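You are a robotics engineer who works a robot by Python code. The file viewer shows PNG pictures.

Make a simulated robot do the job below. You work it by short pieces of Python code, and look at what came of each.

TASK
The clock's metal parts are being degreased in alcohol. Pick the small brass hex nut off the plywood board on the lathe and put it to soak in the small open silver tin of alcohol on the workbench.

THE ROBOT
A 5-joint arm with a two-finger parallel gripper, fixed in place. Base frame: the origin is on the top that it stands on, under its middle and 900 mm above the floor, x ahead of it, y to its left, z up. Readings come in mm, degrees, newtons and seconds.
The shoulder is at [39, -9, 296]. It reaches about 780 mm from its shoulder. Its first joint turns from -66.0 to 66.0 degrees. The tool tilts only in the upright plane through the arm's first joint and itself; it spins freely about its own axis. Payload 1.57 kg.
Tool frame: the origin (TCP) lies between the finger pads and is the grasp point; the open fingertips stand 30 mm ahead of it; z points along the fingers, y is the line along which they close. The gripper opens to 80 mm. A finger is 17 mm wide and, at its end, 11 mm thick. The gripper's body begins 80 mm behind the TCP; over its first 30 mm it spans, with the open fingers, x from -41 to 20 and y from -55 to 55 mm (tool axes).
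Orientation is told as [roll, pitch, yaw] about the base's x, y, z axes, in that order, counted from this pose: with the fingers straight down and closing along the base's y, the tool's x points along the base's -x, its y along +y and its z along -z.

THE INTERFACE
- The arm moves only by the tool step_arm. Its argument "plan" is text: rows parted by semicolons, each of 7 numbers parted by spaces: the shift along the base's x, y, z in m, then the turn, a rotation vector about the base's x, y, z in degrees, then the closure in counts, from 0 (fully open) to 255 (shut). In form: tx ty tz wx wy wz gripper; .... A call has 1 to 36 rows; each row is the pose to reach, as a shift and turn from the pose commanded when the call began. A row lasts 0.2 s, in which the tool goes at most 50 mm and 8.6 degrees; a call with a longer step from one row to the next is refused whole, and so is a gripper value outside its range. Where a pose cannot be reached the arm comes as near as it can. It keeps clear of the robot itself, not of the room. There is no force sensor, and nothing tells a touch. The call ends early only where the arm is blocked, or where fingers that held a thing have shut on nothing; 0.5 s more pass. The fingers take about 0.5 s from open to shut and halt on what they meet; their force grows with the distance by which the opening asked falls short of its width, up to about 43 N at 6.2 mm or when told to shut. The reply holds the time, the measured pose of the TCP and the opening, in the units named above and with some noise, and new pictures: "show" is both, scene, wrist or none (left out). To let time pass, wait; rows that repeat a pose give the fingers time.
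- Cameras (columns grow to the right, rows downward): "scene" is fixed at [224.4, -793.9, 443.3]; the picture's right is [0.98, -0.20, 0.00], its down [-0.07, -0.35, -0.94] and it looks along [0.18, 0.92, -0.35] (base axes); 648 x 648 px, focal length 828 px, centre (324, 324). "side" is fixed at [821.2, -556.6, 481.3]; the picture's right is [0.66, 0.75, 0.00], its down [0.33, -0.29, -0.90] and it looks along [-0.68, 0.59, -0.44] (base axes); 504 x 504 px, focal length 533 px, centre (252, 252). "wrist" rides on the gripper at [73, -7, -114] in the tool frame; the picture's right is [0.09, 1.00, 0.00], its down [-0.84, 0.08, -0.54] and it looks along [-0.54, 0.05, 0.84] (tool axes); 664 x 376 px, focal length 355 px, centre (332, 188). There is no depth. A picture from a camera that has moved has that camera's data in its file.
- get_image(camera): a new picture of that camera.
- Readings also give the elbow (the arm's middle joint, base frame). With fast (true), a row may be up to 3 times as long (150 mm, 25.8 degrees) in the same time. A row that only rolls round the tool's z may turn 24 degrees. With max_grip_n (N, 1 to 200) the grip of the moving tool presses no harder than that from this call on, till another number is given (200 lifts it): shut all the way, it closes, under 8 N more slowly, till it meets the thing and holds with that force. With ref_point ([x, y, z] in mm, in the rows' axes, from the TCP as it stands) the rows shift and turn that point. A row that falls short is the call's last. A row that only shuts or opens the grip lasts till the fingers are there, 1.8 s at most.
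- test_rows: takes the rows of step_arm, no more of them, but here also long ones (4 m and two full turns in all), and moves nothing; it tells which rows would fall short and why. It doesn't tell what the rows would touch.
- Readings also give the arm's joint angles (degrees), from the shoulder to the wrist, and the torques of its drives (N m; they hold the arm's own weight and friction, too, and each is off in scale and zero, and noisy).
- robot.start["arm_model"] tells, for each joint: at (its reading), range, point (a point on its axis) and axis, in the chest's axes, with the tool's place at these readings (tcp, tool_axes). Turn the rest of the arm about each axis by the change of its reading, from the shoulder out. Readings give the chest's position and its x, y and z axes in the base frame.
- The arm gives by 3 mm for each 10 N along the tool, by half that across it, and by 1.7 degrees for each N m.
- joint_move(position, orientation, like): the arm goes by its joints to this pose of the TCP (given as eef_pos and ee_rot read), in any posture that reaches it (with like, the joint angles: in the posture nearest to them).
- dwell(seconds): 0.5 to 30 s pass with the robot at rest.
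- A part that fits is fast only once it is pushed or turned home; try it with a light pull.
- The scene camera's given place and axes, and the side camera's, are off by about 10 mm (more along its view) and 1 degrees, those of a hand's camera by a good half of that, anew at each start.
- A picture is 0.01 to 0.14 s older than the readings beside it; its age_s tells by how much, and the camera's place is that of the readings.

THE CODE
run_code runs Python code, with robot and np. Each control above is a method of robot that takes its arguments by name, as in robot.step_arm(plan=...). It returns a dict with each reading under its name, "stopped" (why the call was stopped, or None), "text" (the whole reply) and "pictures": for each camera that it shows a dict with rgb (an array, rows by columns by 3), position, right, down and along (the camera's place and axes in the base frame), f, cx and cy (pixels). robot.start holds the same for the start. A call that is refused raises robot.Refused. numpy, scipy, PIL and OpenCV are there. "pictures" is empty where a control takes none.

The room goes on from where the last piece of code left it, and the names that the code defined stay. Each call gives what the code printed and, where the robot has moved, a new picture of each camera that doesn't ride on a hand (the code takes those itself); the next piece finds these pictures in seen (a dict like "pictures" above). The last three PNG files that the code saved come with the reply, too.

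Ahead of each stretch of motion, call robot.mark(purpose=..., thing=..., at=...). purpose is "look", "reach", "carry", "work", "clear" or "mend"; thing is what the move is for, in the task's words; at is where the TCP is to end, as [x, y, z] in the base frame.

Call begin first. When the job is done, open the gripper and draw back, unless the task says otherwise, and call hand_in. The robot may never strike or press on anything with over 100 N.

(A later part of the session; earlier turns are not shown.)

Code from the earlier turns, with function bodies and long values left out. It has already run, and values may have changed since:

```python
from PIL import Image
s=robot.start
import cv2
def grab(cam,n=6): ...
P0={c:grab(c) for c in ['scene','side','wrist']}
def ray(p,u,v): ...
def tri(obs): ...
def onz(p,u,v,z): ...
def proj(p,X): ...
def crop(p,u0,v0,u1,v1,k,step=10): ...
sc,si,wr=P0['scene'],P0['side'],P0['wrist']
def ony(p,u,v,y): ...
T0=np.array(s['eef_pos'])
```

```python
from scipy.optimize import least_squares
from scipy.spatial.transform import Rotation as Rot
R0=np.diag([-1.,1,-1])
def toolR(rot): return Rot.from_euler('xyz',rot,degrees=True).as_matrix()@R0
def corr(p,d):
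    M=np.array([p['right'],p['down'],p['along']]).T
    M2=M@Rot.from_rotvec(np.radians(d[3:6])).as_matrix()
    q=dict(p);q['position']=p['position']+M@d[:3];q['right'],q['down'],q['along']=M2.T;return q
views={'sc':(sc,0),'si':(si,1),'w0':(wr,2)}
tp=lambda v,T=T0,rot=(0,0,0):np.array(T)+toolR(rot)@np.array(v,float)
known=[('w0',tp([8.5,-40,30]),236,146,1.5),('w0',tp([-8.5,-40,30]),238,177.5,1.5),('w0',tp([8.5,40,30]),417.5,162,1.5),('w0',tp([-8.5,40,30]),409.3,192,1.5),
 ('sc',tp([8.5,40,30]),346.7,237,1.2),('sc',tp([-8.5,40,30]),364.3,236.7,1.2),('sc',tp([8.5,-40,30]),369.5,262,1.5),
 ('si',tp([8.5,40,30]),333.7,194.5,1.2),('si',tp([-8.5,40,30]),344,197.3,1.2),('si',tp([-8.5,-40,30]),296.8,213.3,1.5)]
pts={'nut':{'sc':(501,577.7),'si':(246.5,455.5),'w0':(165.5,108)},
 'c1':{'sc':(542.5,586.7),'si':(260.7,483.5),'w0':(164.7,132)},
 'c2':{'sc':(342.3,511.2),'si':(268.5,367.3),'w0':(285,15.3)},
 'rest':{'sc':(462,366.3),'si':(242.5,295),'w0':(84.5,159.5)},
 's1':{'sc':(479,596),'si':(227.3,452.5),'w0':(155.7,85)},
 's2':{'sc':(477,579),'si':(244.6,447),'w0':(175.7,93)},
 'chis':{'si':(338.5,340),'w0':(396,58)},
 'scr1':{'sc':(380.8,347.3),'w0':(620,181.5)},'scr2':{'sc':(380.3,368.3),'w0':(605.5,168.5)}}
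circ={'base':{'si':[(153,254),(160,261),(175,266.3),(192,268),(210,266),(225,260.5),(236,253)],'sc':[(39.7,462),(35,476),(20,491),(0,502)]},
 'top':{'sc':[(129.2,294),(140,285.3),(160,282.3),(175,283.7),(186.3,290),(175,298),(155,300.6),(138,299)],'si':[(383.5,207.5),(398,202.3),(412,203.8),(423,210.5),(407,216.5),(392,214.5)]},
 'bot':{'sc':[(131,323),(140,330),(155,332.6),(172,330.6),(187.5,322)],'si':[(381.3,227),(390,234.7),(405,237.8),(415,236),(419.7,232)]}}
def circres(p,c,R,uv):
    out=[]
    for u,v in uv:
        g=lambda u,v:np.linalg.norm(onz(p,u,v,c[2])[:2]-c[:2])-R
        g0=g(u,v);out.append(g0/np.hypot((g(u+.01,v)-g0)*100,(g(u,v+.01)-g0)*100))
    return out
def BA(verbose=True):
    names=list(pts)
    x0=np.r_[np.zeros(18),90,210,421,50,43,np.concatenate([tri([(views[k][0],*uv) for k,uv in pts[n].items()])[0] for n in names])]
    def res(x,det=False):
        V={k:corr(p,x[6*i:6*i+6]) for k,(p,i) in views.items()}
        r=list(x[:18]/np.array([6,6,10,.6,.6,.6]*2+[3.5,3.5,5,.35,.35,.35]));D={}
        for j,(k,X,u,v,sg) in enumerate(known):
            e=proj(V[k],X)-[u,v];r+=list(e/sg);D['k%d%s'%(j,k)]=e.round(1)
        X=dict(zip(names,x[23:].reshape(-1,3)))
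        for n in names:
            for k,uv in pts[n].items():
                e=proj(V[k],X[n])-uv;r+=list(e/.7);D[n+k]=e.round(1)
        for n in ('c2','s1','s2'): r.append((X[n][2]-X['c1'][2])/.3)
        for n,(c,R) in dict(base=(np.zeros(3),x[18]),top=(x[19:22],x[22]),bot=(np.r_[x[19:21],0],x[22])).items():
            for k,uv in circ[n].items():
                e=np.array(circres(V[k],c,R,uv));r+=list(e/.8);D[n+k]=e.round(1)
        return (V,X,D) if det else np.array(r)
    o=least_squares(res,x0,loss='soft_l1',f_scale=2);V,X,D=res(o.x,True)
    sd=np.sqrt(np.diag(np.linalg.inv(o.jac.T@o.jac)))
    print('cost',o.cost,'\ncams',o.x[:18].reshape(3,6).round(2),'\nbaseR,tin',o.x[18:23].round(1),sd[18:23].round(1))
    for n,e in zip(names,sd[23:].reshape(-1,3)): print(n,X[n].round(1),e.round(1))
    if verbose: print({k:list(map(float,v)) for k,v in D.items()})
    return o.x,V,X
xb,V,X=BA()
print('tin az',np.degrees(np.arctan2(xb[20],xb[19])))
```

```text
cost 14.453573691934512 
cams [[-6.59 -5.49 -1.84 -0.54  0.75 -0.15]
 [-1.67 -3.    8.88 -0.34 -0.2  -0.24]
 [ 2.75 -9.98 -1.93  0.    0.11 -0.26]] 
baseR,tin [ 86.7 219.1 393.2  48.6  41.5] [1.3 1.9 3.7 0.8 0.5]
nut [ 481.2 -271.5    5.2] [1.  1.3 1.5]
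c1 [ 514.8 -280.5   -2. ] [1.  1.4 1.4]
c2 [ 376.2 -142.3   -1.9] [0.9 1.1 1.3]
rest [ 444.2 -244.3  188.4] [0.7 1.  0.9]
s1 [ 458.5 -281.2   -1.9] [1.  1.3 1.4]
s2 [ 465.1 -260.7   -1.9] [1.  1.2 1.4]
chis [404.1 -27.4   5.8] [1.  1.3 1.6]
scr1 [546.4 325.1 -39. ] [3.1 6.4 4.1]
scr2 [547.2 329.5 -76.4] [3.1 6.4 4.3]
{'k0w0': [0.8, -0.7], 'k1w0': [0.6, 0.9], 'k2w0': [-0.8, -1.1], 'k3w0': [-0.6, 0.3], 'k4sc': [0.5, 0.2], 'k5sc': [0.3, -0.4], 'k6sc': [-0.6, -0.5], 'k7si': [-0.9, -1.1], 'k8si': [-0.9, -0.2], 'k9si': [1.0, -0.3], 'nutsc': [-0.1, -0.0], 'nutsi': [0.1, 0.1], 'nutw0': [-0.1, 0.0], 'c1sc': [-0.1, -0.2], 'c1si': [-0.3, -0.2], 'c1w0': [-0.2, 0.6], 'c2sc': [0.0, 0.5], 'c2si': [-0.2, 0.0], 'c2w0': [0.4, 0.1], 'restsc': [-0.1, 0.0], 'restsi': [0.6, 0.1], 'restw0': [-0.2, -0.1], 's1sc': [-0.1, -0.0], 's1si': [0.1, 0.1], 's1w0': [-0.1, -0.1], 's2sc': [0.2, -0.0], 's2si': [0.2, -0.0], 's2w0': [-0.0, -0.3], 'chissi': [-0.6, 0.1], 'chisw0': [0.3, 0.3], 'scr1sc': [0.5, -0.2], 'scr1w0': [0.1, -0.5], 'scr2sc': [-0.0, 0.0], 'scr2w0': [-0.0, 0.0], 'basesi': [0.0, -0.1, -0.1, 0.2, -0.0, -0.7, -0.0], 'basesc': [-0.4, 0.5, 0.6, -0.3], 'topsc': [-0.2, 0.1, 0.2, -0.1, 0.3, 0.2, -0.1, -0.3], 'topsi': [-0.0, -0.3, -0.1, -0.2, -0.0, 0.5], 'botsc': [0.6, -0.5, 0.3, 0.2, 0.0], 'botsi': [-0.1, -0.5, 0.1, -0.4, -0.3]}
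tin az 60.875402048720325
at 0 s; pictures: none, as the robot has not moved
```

```python
from scipy.spatial import cKDTree
def ori(az,tilt,spin=0): return Rot.from_euler('ZYZ',[az,-tilt,spin],degrees=True).as_matrix()@R0
def pose_tip(r,az,z,tilt,spin=0,off=(0,0,30)):
    R=ori(az,tilt,spin);a=np.radians(az)
    return np.array([r*np.cos(a),r*np.sin(a),z])-R@np.array(off,float),R
def box(x0,x1,y0,y1,z0,z1,st=4):
    g=lambda a,b:np.linspace(a,b,max(2,int(abs(b-a)/st)+1))
    return np.stack(np.meshgrid(g(x0,x1),g(y0,y1),g(z0,z1)),-1).reshape(-1,3)
def cyl(R,z0,z1): return np.array([[R*np.cos(a),R*np.sin(a),z] for a in np.linspace(0,6.283,48) for z in np.arange(z0,z1,4)])
def hand(g): return dict(fing=np.vstack([box(-8.5,8.5,g/2,g/2+16,-80,30),box(-8.5,8.5,-g/2-16,-g/2,-80,30)]),body=np.vstack([box(-44,20,-55,55,-115,-80),cyl(37,-155,-113),cyl(40,-255,-155)]),cam=box(35,97,-25,12,-156,-110))
print('blade low tip',tri([(V['sc'],462,380),(V['w0'],101,153)]))
a0=X['rest'];a1=onz(V['si'],345,504,a0[2]);dr=(a1-a0)/np.linalg.norm(a1-a0);nr=np.array([-dr[1],dr[0],0]);print(dr)
rest=np.array([a0+dr*t+nr*n+[0,0,-h] for t in np.arange(0,300,4) for h in np.arange(-4,20+min(t,300-t)*.42,4) for n in np.arange(-4,10+max(h,0)*.5,4)])
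b0=onz(V['sc'],318,465,45);b1=onz(V['sc'],598,507,45);db=(b1-b0)/np.linalg.norm(b1-b0);nb=np.array([-db[1],db[0],0])
banjo=np.array([b0+db*t+nb*n+[0,0,h] for t in np.arange(0,260,5) for n in np.arange(-5,75,5) for h in (8,-10,-30)])
post=cyl(45,-20,110)+[587,-277,0]
ham=np.array([onz(V['si'],u,v,33) for u in range(144,235,3) for v in range(362,385,3)]+[onz(V['si'],185-33*t+du,382+118*t,28) for t in np.linspace(0,1,40) for du in (-12,-6,0,6,12)])
OB={k:cKDTree(v) for k,v in dict(rest=rest,banjo=banjo,post=post,ham=ham).items()}
def clear(path):
    for T,R,g in path:
        H={k:v@R.T+T for k,v in hand(g).items()}
        print(T.round(),round(g),{o:min((int(t.query(h)[0].min()),k) for k,h in H.items()) for o,t in OB.items()},'low',round(min(h[:,2].min() for h in H.values()),1))
cmd=[T0.copy(),R0.copy()]
def rows(path):
    return '; '.join(' '.join('%.5f'%v for v in (T-cmd[0])/1000)+' '+' '.join('%.3f'%v for v in Rot.from_matrix(R@cmd[1].T).as_rotvec(degrees=True))+' %d'%round(255*(1-g/80)) for T,R,g in path)
def go(path,**kw):
    r=robot.step_arm(plan=rows(path),**kw);cmd[0],cmd[1]=path[-1][0].copy(),path[-1][1].copy()
    print(r['text']);print('stopped',r['stopped'],'| aim',cmd[0].round(1),Rot.from_matrix(cmd[1]@R0).as_euler('xyz',degrees=True).round(1));return r
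def bez(P,t):
    P=[np.array(p,float) for p in P]
    while len(P)>1: P=[a*(1-t)+b*t for a,b in zip(P,P[1:])]
    return P[0]
sm=lambda t:(lambda t:t*t*(3-2*t))(min(1,max(0,t)))
azn=np.degrees(np.arctan2(X['nut'][1],X['nut'][0]));az0=np.degrees(np.arctan2(T0[1],T0[0]));r0=np.hypot(*T0[:2])
CP=[(r0,az0,T0[2]-30,0,-az0,80),(425,az0-10,185,20,5,60),(470,azn,85,40,0,36),(532,azn,34,40,0,36)]
path1=[]
for i in range(1,14):
    q=bez(CP,sm(i/13));path1.append((*pose_tip(*q[:5]),q[5]))
clear(path1+[(*pose_tip(558.5,azn,4.5,40),36)])
print(robot.test_rows(plan=rows(path1+[(*pose_tip(558.5,azn,4.5,40),36)]))['text'])
print(robot.test_rows(plan=rows([(*pose_tip(450,20,150,0),14),(*pose_tip(450,60.9,100,0),14),(*pose_tip(450,60.9,12,0),14)]))['text'])
```

```text
blade low tip (array([ 446.2, -241.7,  175.4]), [0.0, 0.0])
[ 9.00513752e-01 -4.34827532e-01  1.09015249e-16]
[405. -99. 270.] 79 {'rest': (101, 'fing'), 'banjo': (186, 'fing'), 'post': (213, 'fing'), 'ham': (213, 'fing')} low 239.6
[ 402. -109.  261.] 76 {'rest': (91, 'fing'), 'banjo': (177, 'fing'), 'post': (207, 'fing'), 'ham': (203, 'fing')} low 230.1
[ 399. -123.  247.] 72 {'rest': (78, 'fing'), 'banjo': (161, 'fing'), 'post': (197, 'fing'), 'ham': (186, 'fing')} low 214.9
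[ 397. -140.  227.] 66 {'rest': (64, 'fing'), 'banjo': (141, 'fing'), 'post': (184, 'fing'), 'ham': (165, 'fing')} low 194.7
[ 396. -159.  203.] 60 {'rest': (55, 'fing'), 'banjo': (117, 'fing'), 'post': (169, 'fing'), 'ham': (141, 'fing')} low 170.7
[ 397. -178.  176.] 54 {'rest': (50, 'fing'), 'banjo': (91, 'fing'), 'post': (154, 'fing'), 'ham': (113, 'fing')} low 144.3
[ 401. -196.  149.] 48 {'rest': (53, 'fing'), 'banjo': (64, 'fing'), 'post': (138, 'fing'), 'ham': (85, 'fing')} low 117.4
[ 408. -213.  122.] 43 {'rest': (58, 'body'), 'banjo': (39, 'fing'), 'post': (120, 'fing'), 'ham': (60, 'fing')} low 91.9
[ 417. -227.   99.] 39 {'rest': (45, 'body'), 'banjo': (23, 'fing'), 'post': (103, 'fing'), 'ham': (46, 'fing')} low 69.6
[ 427. -238.   80.] 37 {'rest': (33, 'body'), 'banjo': (22, 'fing'), 'post': (88, 'fing'), 'ham': (36, 'fing')} low 51.7
[ 437. -246.   67.] 36 {'rest': (27, 'body'), 'banjo': (25, 'fing'), 'post': (76, 'fing'), 'ham': (31, 'fing')} low 38.9
[ 444. -250.   60.] 36 {'rest': (25, 'body'), 'banjo': (25, 'fing'), 'post': (67, 'fing'), 'ham': (31, 'fing')} low 31.2
[ 447. -252.   57.] 36 {'rest': (25, 'body'), 'banjo': (26, 'fing'), 'post': (64, 'fing'), 'ham': (31, 'fing')} low 28.5
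[ 470. -265.   27.] 36 {'rest': (26, 'body'), 'banjo': (23, 'body'), 'post': (38, 'fing'), 'ham': (24, 'cam')} low -1.0
every row is in reach
every row is in reach
at 0 s; pictures: scene, side
```

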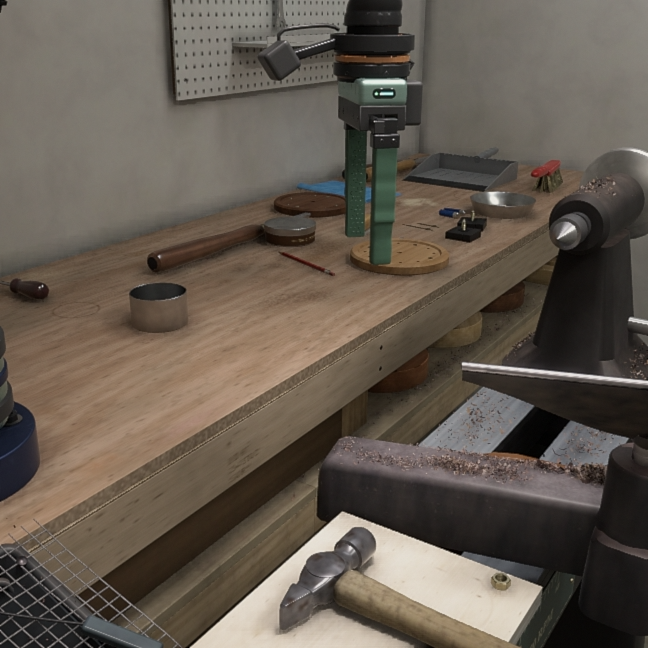

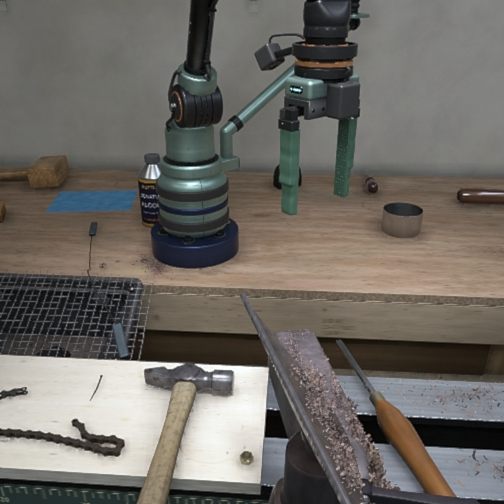

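```python
CP[1]=(425,az0-14,190,20,4,60)
path1=[]
for i in range(1,14):
    q=bez(CP,sm(i/13));path1.append((*pose_tip(*q[:5]),q[5]))
robot.mark(purpose='reach',thing='small brass hex nut',at=[float(v) for v in path1[-1][0].round(1)])
r1=go(path1)
P1={c:grab(c) for c in ['scene','side','wrist']}
Image.fromarray(crop(P1['wrist'],0,0,664,376,2,20)).save('a.png')
Image.fromarray(crop(P1['scene'],400,480,560,620,8,10)).save('b.png')
Image.fromarray(crop(P1['side'],190,360,300,490,8,10)).save('c.png')
```

```text
t: 3.0
eef_pos: [449.0, -251.9, 55.0]
ee_rot: [0.1, -39.9, -29.5]
finger_gap: 35.9
joint angles: [29.3, 39.0, 0.0, 114.6, 0.0, -13.5, 0.2]
joint torques: [-0.32, -7.03, 0.15, -2.8, -0.02, -0.57, 0.0]
elbow: [192.1, -107.5, 478.9]
joints allow a turn about the tool's z of: [170.0, -170.0]
chest position: [0.1, 0.1, 297.0]
chest axes: [[1.0, 0.0, 0.0], [0.0, 1.0, 0.0], [0.0, 0.0, 1.0]]
stopped None | aim [ 446.5 -252.    57. ] [  0.  -40.  -29.4]
at 3 s; pictures: scene, side, a.png, b.png, c.png
```

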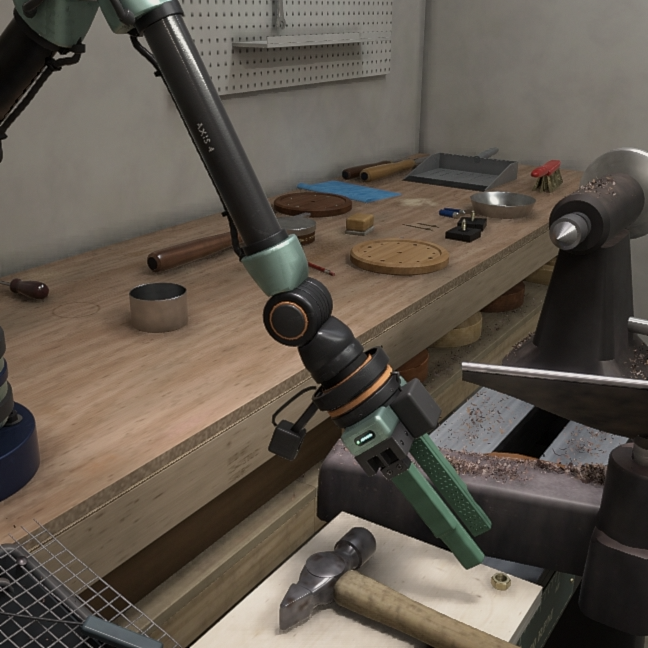

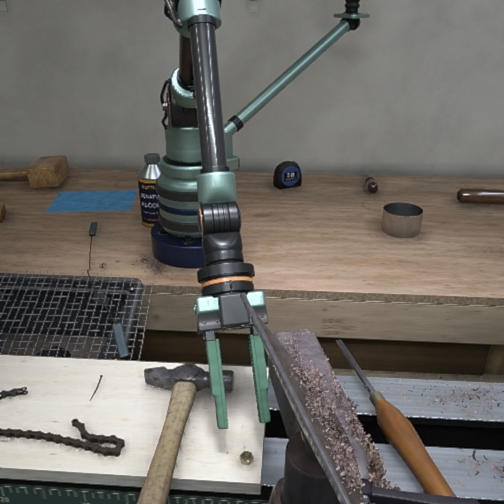

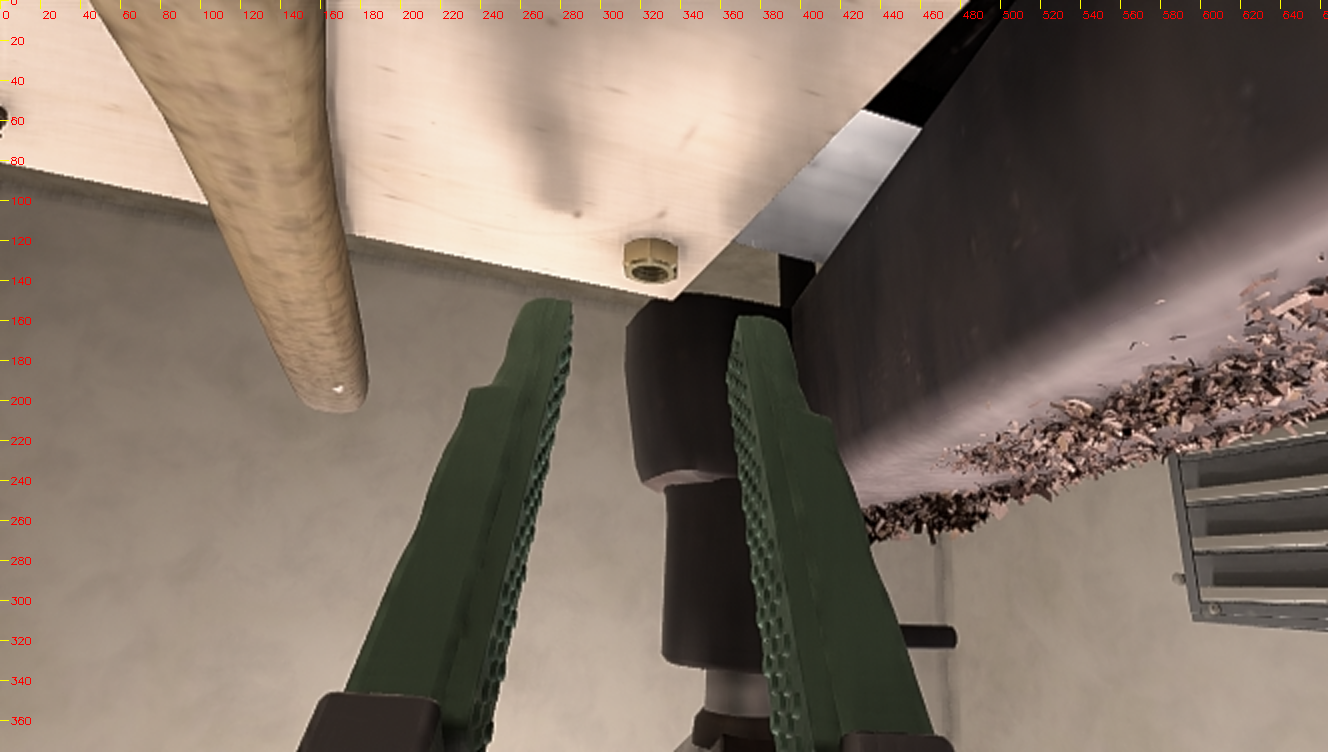

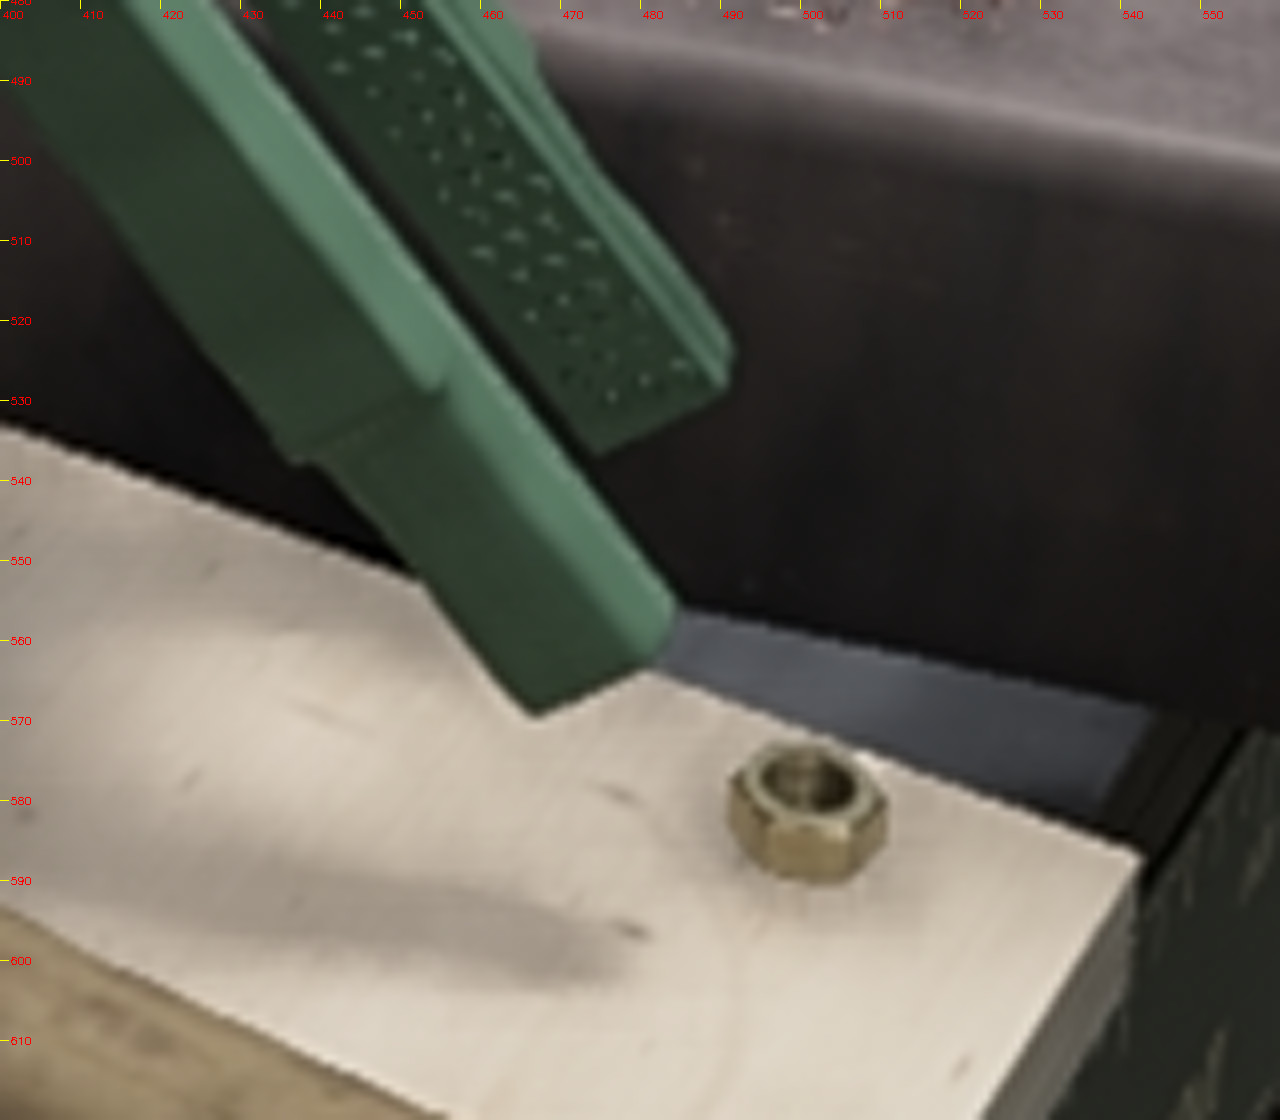

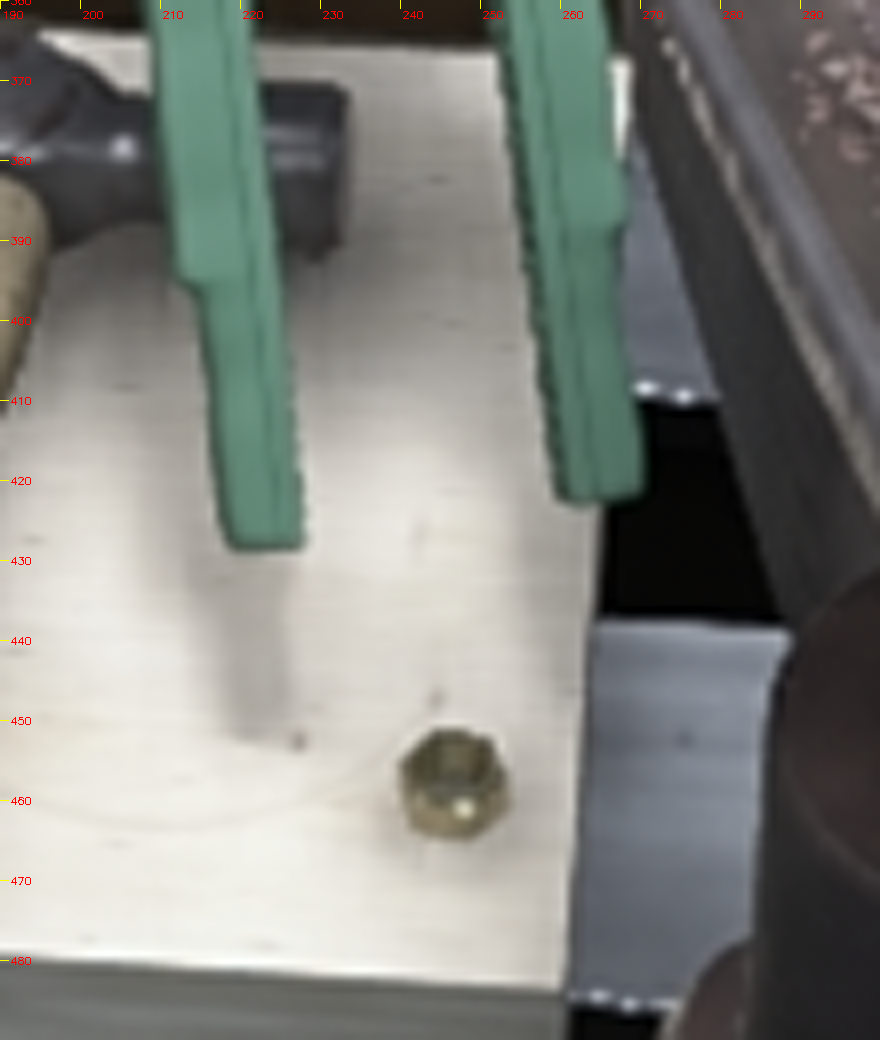

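```python
for i in range(4):
    g=robot.get_image(camera='wrist');print(g['pictures']['wrist']['position'],g['pictures']['wrist']['along'])
T1=np.array(r1['eef_pos']);rot1=r1['ee_rot'];w1=P1['wrist']
print('cam in tool',toolR(rot1).T@(w1['position']-T1), R0.T@(wr['position']-T0))
Image.fromarray(crop(w1,270,95,390,195,11,10)).save('a.png')
Vw=corr(w1,xb[12:18])
for n in ('nut','c1','s1','s2'): print(n,proj(Vw,X[n]).round(1))
for v in ([8.5,-18,30],[-8.5,-18,30],[8.5,18,30],[-8.5,18,30]):
    Q=tp(v,T1,rot1);print(v,proj(Vw,Q).round(1),proj(V['sc'],Q).round(1),proj(V['si'],Q).round(1))
```

```text
[ 333.  -194.1   98.5] [ 0.8556 -0.4239 -0.2969]
[ 333.  -194.1   98.5] [ 0.8556 -0.4239 -0.2969]
[ 333.  -194.1   98.5] [ 0.8556 -0.4239 -0.2969]
[ 333.  -194.1   98.5] [ 0.8556 -0.4239 -0.2969]
cam in tool [  71.38601923   -6.61142418 -116.40195587] [  71.1   -7.  -114.1]
nut [324.  132.5]
c1 [335.7 146.9]
s1 [287.2 102.6]
s2 [330.2 101.9]
[8.5, -18, 30] [286.5 147.8] [469.7 562.7] [228.1 427.5]
[-8.5, -18, 30] [285.6 180.1] [487.  554.6] [229.8 428.8]
[8.5, 18, 30] [366.5 154.6] [475.8 537.2] [258.9 423. ]
[-8.5, 18, 30] [361.2 186.2] [492.4 529.2] [261.4 424.1]
at 3 s; pictures: a.png
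```

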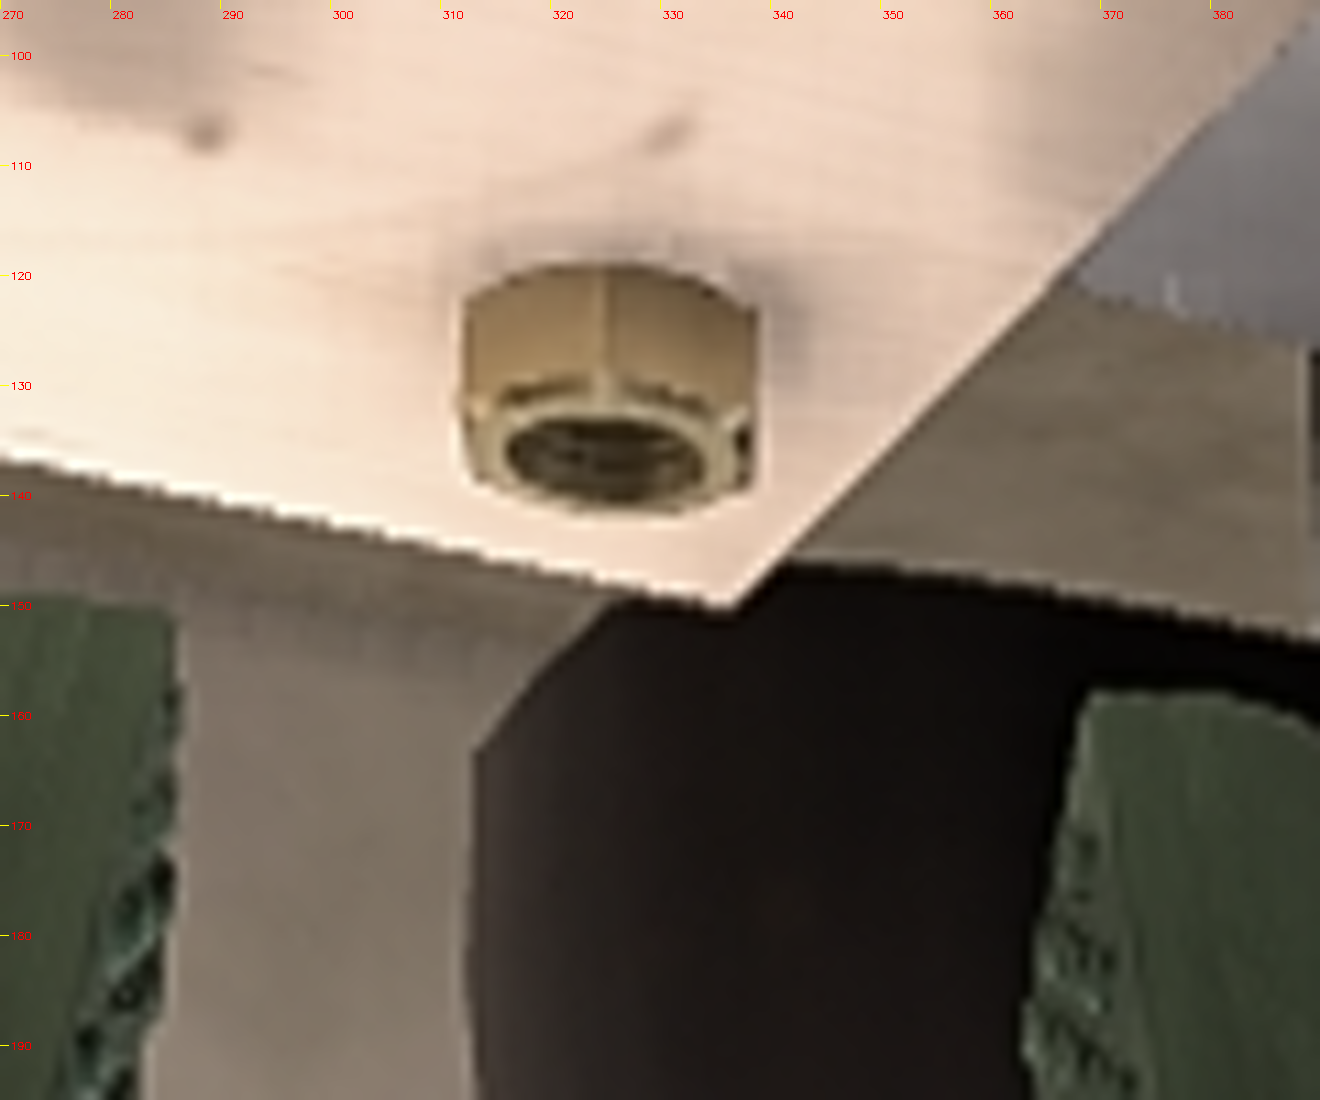

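```python
Mc=R0.T@np.array([wr['right'],wr['down'],wr['along']]).T
def tcp_from(w):
    R=np.array([w['right'],w['down'],w['along']]).T@np.linalg.inv(Mc);R=Rot.from_matrix(R).as_matrix()
    return w['position']-R@np.array([73,-7,-114.]),R
Ta,Ra=tcp_from(wr);Tb,Rb=tcp_from(w1);print(Ta,Tb,'moved',Tb-Ta,'asked',cmd[0]-T0)
known=[(k,Q+(Ta-T0),u,v,sg) for k,Q,u,v,sg in known[:10]]
views['w1']=(w1,2)
tb=lambda v:Tb+Rb@np.array(v,float)
known+=[('w1',tb([8.5,-18,30]),286,150.3,1.5),('w1',tb([8.5,18,30]),369,157.7,1.5),('w1',tb([-8.5,18,30]),362.8,188,2),('w1',tb([-8.5,-18,30]),285.3,181,2),
 ('sc',tb([8.5,18,30]),474.7,537.2,.8),('sc',tb([-8.5,18,30]),490.7,529.3,.8),('sc',tb([-8.5,-18,30]),485,555,1),
 ('si',tb([-8.5,-18,30]),228.3,428.7,1),('si',tb([-8.5,18,30]),260.5,423.3,1)]
pts['nut']['w1']=(325.1,136.7);pts['c1']['w1']=(336.8,150.6);pts['s1']['w1']=(288.6,107.2);pts['s2']['w1']=(330.8,107)
xb,V,X=BA()
low=tb([8.5,0,30]);print('low corner',low.round(1),'r',np.hypot(*low[:2]),'az',np.degrees(np.arctan2(low[1],low[0])))
print('nut r',np.hypot(*X['nut'][:2]),'az',np.degrees(np.arctan2(X['nut'][1],X['nut'][0])))
print('nut in tool',Rb.T@(X['nut']-Tb),'AF',26.6*((X['nut']-V['w1']['position'])@V['w1']['along'])/354.7)
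```

```text
[407.6 -95.9 273. ] [ 448.98678184 -251.30278116   57.89324854] moved [  41.38678184 -155.40278116 -215.10675146] asked [  40.82309538 -156.08254526 -215.91866671]
cost 21.075420851754764 
cams [[ -1.93 -10.33   2.85  -0.83   0.53  -0.25]
 [  1.86  -5.89  12.52  -0.55  -0.42  -0.19]
 [  3.26  -8.45  -1.2    0.03  -0.07  -0.61]] 
baseR,tin [ 88.4 219.7 388.5  48.2  41.2] [1.1 1.8 3.5 0.8 0.5]
nut [ 482.5 -271.5    8.8] [0.5 0.4 0.4]
c1 [ 515.9 -280.3    1.6] [0.6 0.5 0.4]
c2 [ 377.8 -143.7    1.6] [0.6 0.7 0.4]
rest [ 445.8 -243.8  190.4] [0.5 0.6 0.6]
s1 [ 460.1 -281.2    1.7] [0.5 0.4 0.4]
s2 [ 466.5 -261.     1.7] [0.5 0.4 0.4]
chis [405.1 -29.1   7.7] [0.9 1.  1.5]
scr1 [544.9 321.  -38.2] [2.8 5.4 3.9]
scr2 [545.6 325.  -75.3] [2.8 5.3 4.1]
{'k0w0': [0.8, -0.8], 'k1w0': [0.5, 0.7], 'k2w0': [-1.1, -0.2], 'k3w0': [-1.1, 1.1], 'k4sc': [1.0, 0.5], 'k5sc': [1.0, -0.0], 'k6sc': [-0.3, 0.5], 'k7si': [-0.1, -0.8], 'k8si': [-0.0, 0.1], 'k9si': [1.5, 0.4], 'k10w1': [1.1, -0.5], 'k11w1': [-1.1, -0.4], 'k12w1': [-0.5, 1.1], 'k13w1': [0.7, 1.3], 'k14sc': [-0.7, -0.1], 'k15sc': [-0.0, -0.1], 'k16sc': [-0.0, -0.1], 'k17si': [0.8, -0.6], 'k18si': [0.4, 0.0], 'nutsc': [-0.0, -0.1], 'nutsi': [-0.1, 0.1], 'nutw0': [-0.1, 0.0], 'nutw1': [0.1, -0.0], 'c1sc': [-0.0, -0.2], 'c1si': [-0.5, -0.1], 'c1w0': [-0.1, 0.5], 'c1w1': [0.1, -0.1], 'c2sc': [0.0, 0.0], 'c2si': [-0.4, -0.4], 'c2w0': [0.1, 0.3], 'restsc': [-0.1, 0.1], 'restsi': [0.6, 0.0], 'restw0': [-0.2, -0.1], 's1sc': [0.0, -0.0], 's1si': [-0.1, 0.1], 's1w0': [0.0, -0.0], 's1w1': [0.0, -0.1], 's2sc': [0.3, -0.0], 's2si': [-0.1, -0.0], 's2w0': [-0.2, -0.2], 's2w1': [0.2, -0.2], 'chissi': [-0.6, 0.1], 'chisw0': [0.3, 0.3], 'scr1sc': [0.6, -0.2], 'scr1w0': [0.1, -0.5], 'scr2sc': [0.0, -0.0], 'scr2w0': [0.0, -0.0], 'basesi':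 [-0.6, -0.4, -0.2, 0.1, -0.1, -0.9, -0.6], 'basesc': [0.3, 1.0, 0.6, -0.8], 'topsc': [-0.1, 0.1, 0.2, -0.1, 0.3, 0.0, -0.3, -0.4], 'topsi': [-0.0, -0.5, -0.2, -0.2, 0.0, 0.5], 'botsc': [0.7, -0.5, 0.3, 0.2, 0.0], 'botsi': [-0.2, -0.4, 0.2, -0.2, -0.3]}
low corner [ 460.1 -257.5   29.4] r 527.2556031567879 az -29.233034101862543
nut r 553.6418575053327 az -29.36640752510525
nut in tool [ 1.48517585 -1.26079285 62.74684822] AF 14.141587889509815
at 3 s; pictures: none, as the robot has not moved
```

```python
cmd[0]=Tb.copy()
azn=-29.37
Tg,Rg=pose_tip(553.6,azn,2.9,40,off=(8.5,0,30))
path2=[(Tb+(Tg-Tb)*sm(i/5),Rg,36) for i in range(1,6)]
robot.mark(purpose='reach',thing='small brass hex nut',at=[float(v) for v in Tg.round(1)])
r2=go(path2)
P2={c:grab(c) for c in ['scene','side','wrist']}
Tc,Rc=tcp_from(P2['wrist']);print(Tc,'low corner',Tc+Rc@np.array([8.5,0,30]))
Image.fromarray(crop(P2['wrist'],250,100,410,220,8,10)).save('a.png')
Image.fromarray(np.hstack([crop(P2['scene'],455,530,550,625,8,10),crop(P2['side'],200,405,295,500,8,10)])).save('b.png')
```

```text
t: 4.5
eef_pos: [470.4, -263.4, 31.5]
ee_rot: [0.0, -39.9, -29.5]
finger_gap: 35.9
joint angles: [29.4, 46.6, 0.0, 106.5, 0.0, -13.1, 0.0]
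joint torques: [-0.17, -7.78, 0.26, -2.97, -0.02, -0.66, -0.05]
elbow: [213.4, -117.9, 456.8]
joints allow a turn about the tool's z of: [170.0, -170.0]
chest position: [0.1, 0.1, 297.0]
chest axes: [[1.0, 0.0, 0.0], [0.0, 1.0, 0.0], [0.0, 0.0, 1.0]]
stopped None | aim [ 471.3 -265.2   31.3] [  0.  -40.  -29.4]
[ 470.20063359 -265.02248565   31.5161485 ] low corner [ 481.2789528  -271.25265293    3.04325158]
at 4 s; pictures: scene, side, a.png, b.png
```

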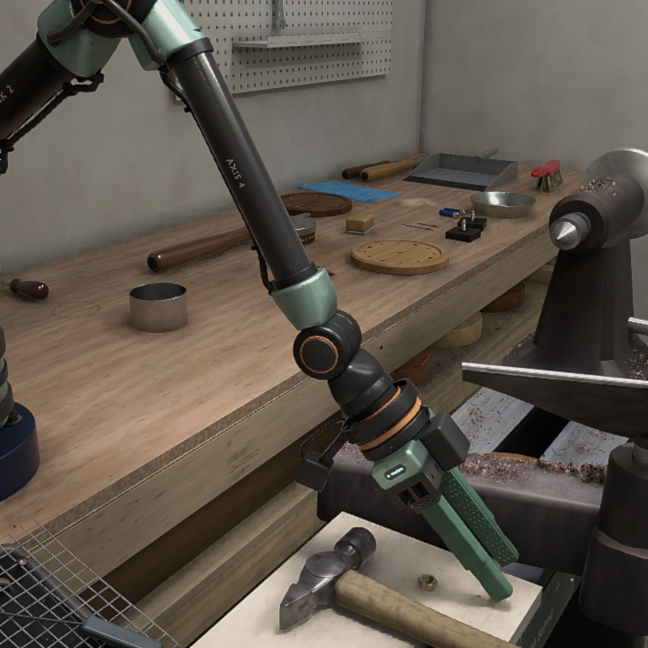

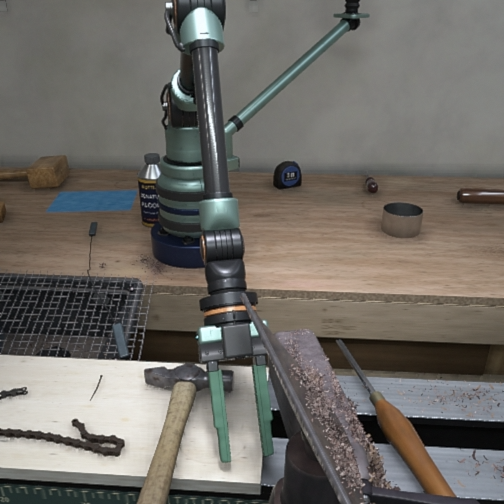

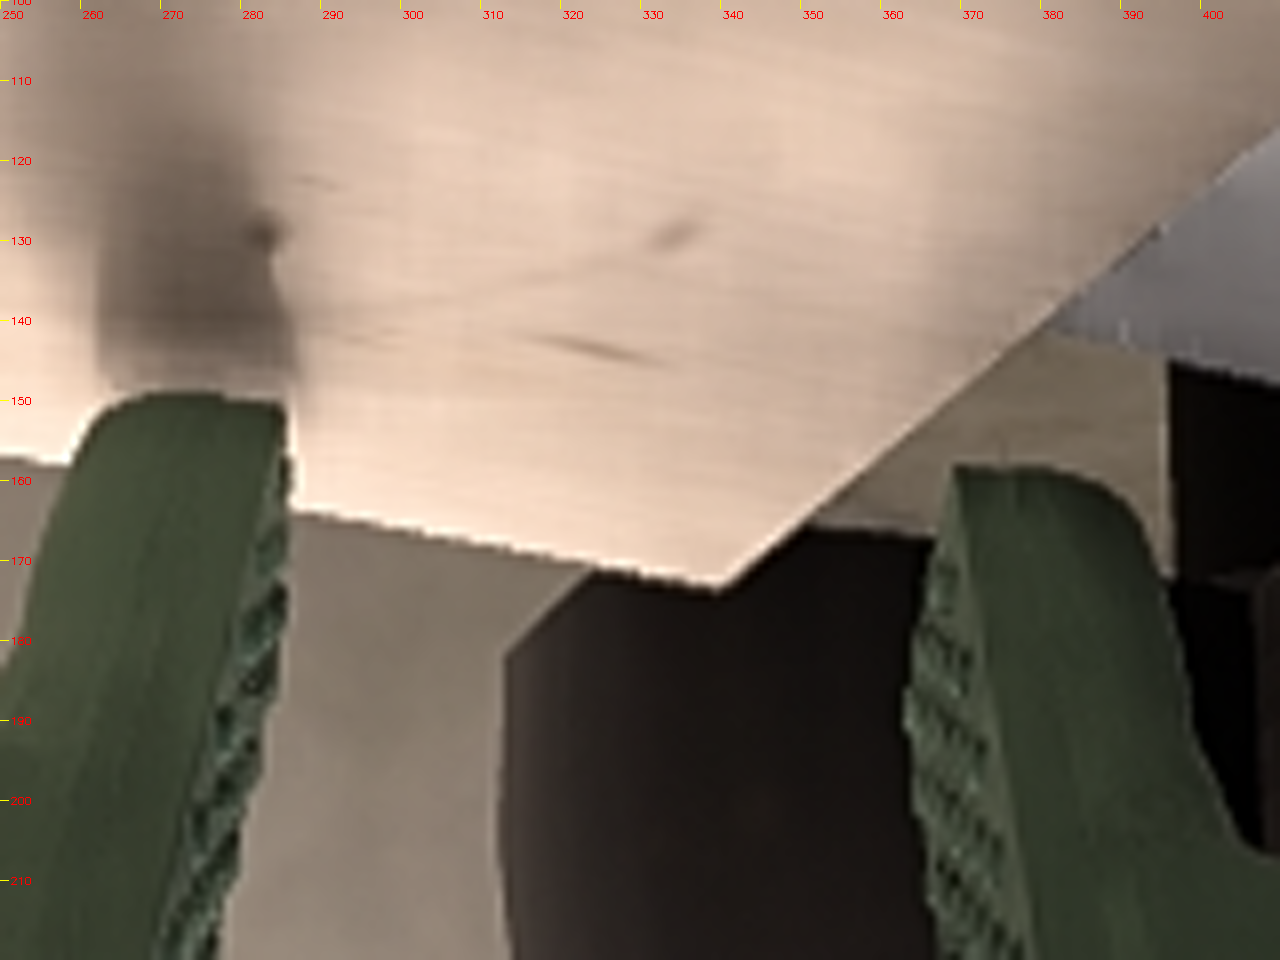

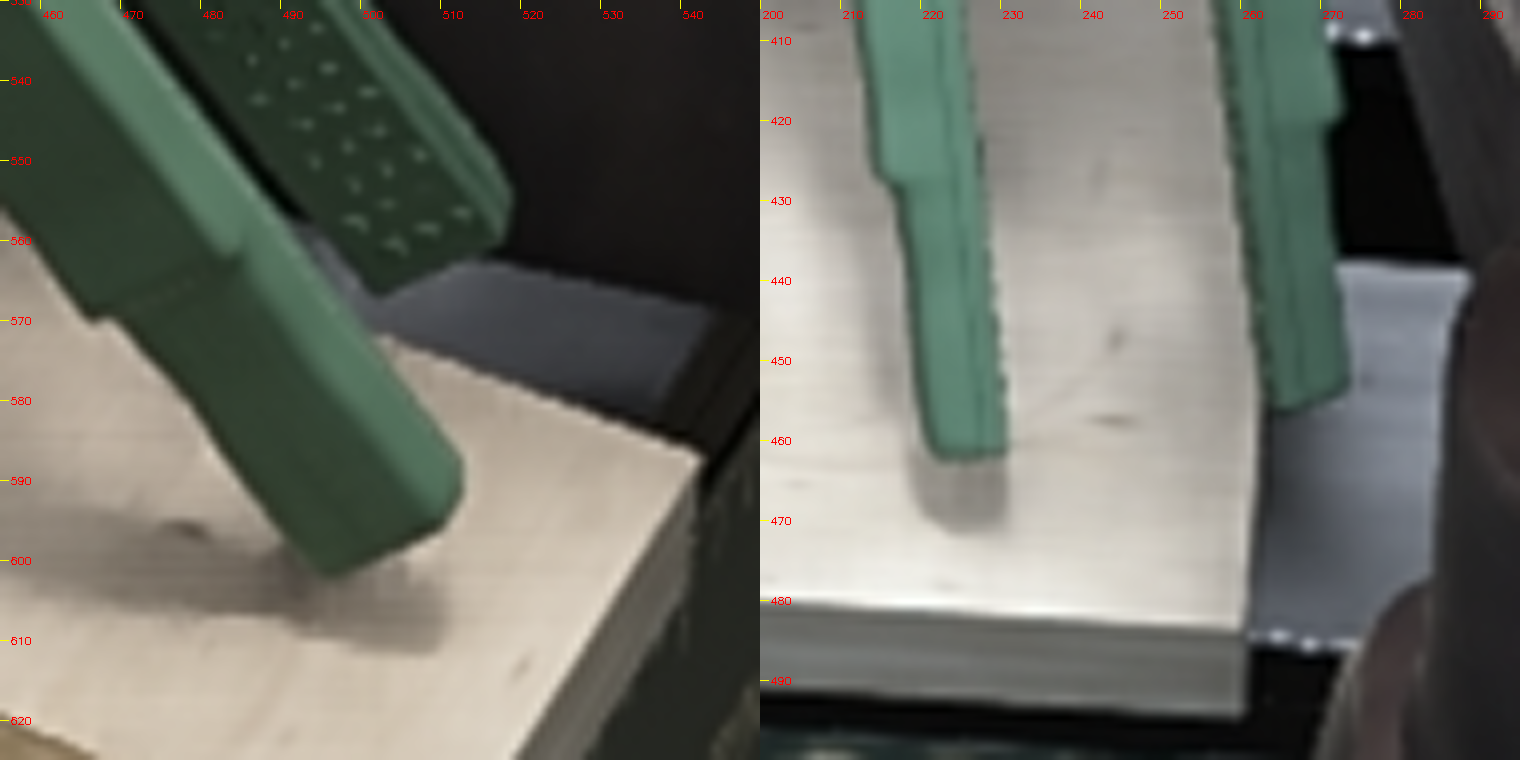

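```python
P3={c:grab(c) for c in ['scene','side','wrist']}
Image.fromarray(crop(P3['wrist'],0,0,664,376,2,20)).save('a.png')
Image.fromarray(np.hstack([crop(P2['scene'],408,562,448,602,12),crop(P3['scene'],408,562,448,602,12),crop(P3['side'],190,405,230,445,12)])).save('b.png')
Image.fromarray(crop(P3['side'],130,340,290,500,7)).save('c.png')
n2=onz(V['sc'],428,579,8.8);print(n2,proj(V['si'],n2),proj(corr(P3['wrist'],xb[12:18]),n2))
```

```text
[ 422.88846222 -261.50257013    8.8       ] [220.84008242 421.52134434] [267.91948325  90.78861866]
at 4 s; pictures: a.png, b.png, c.png
```

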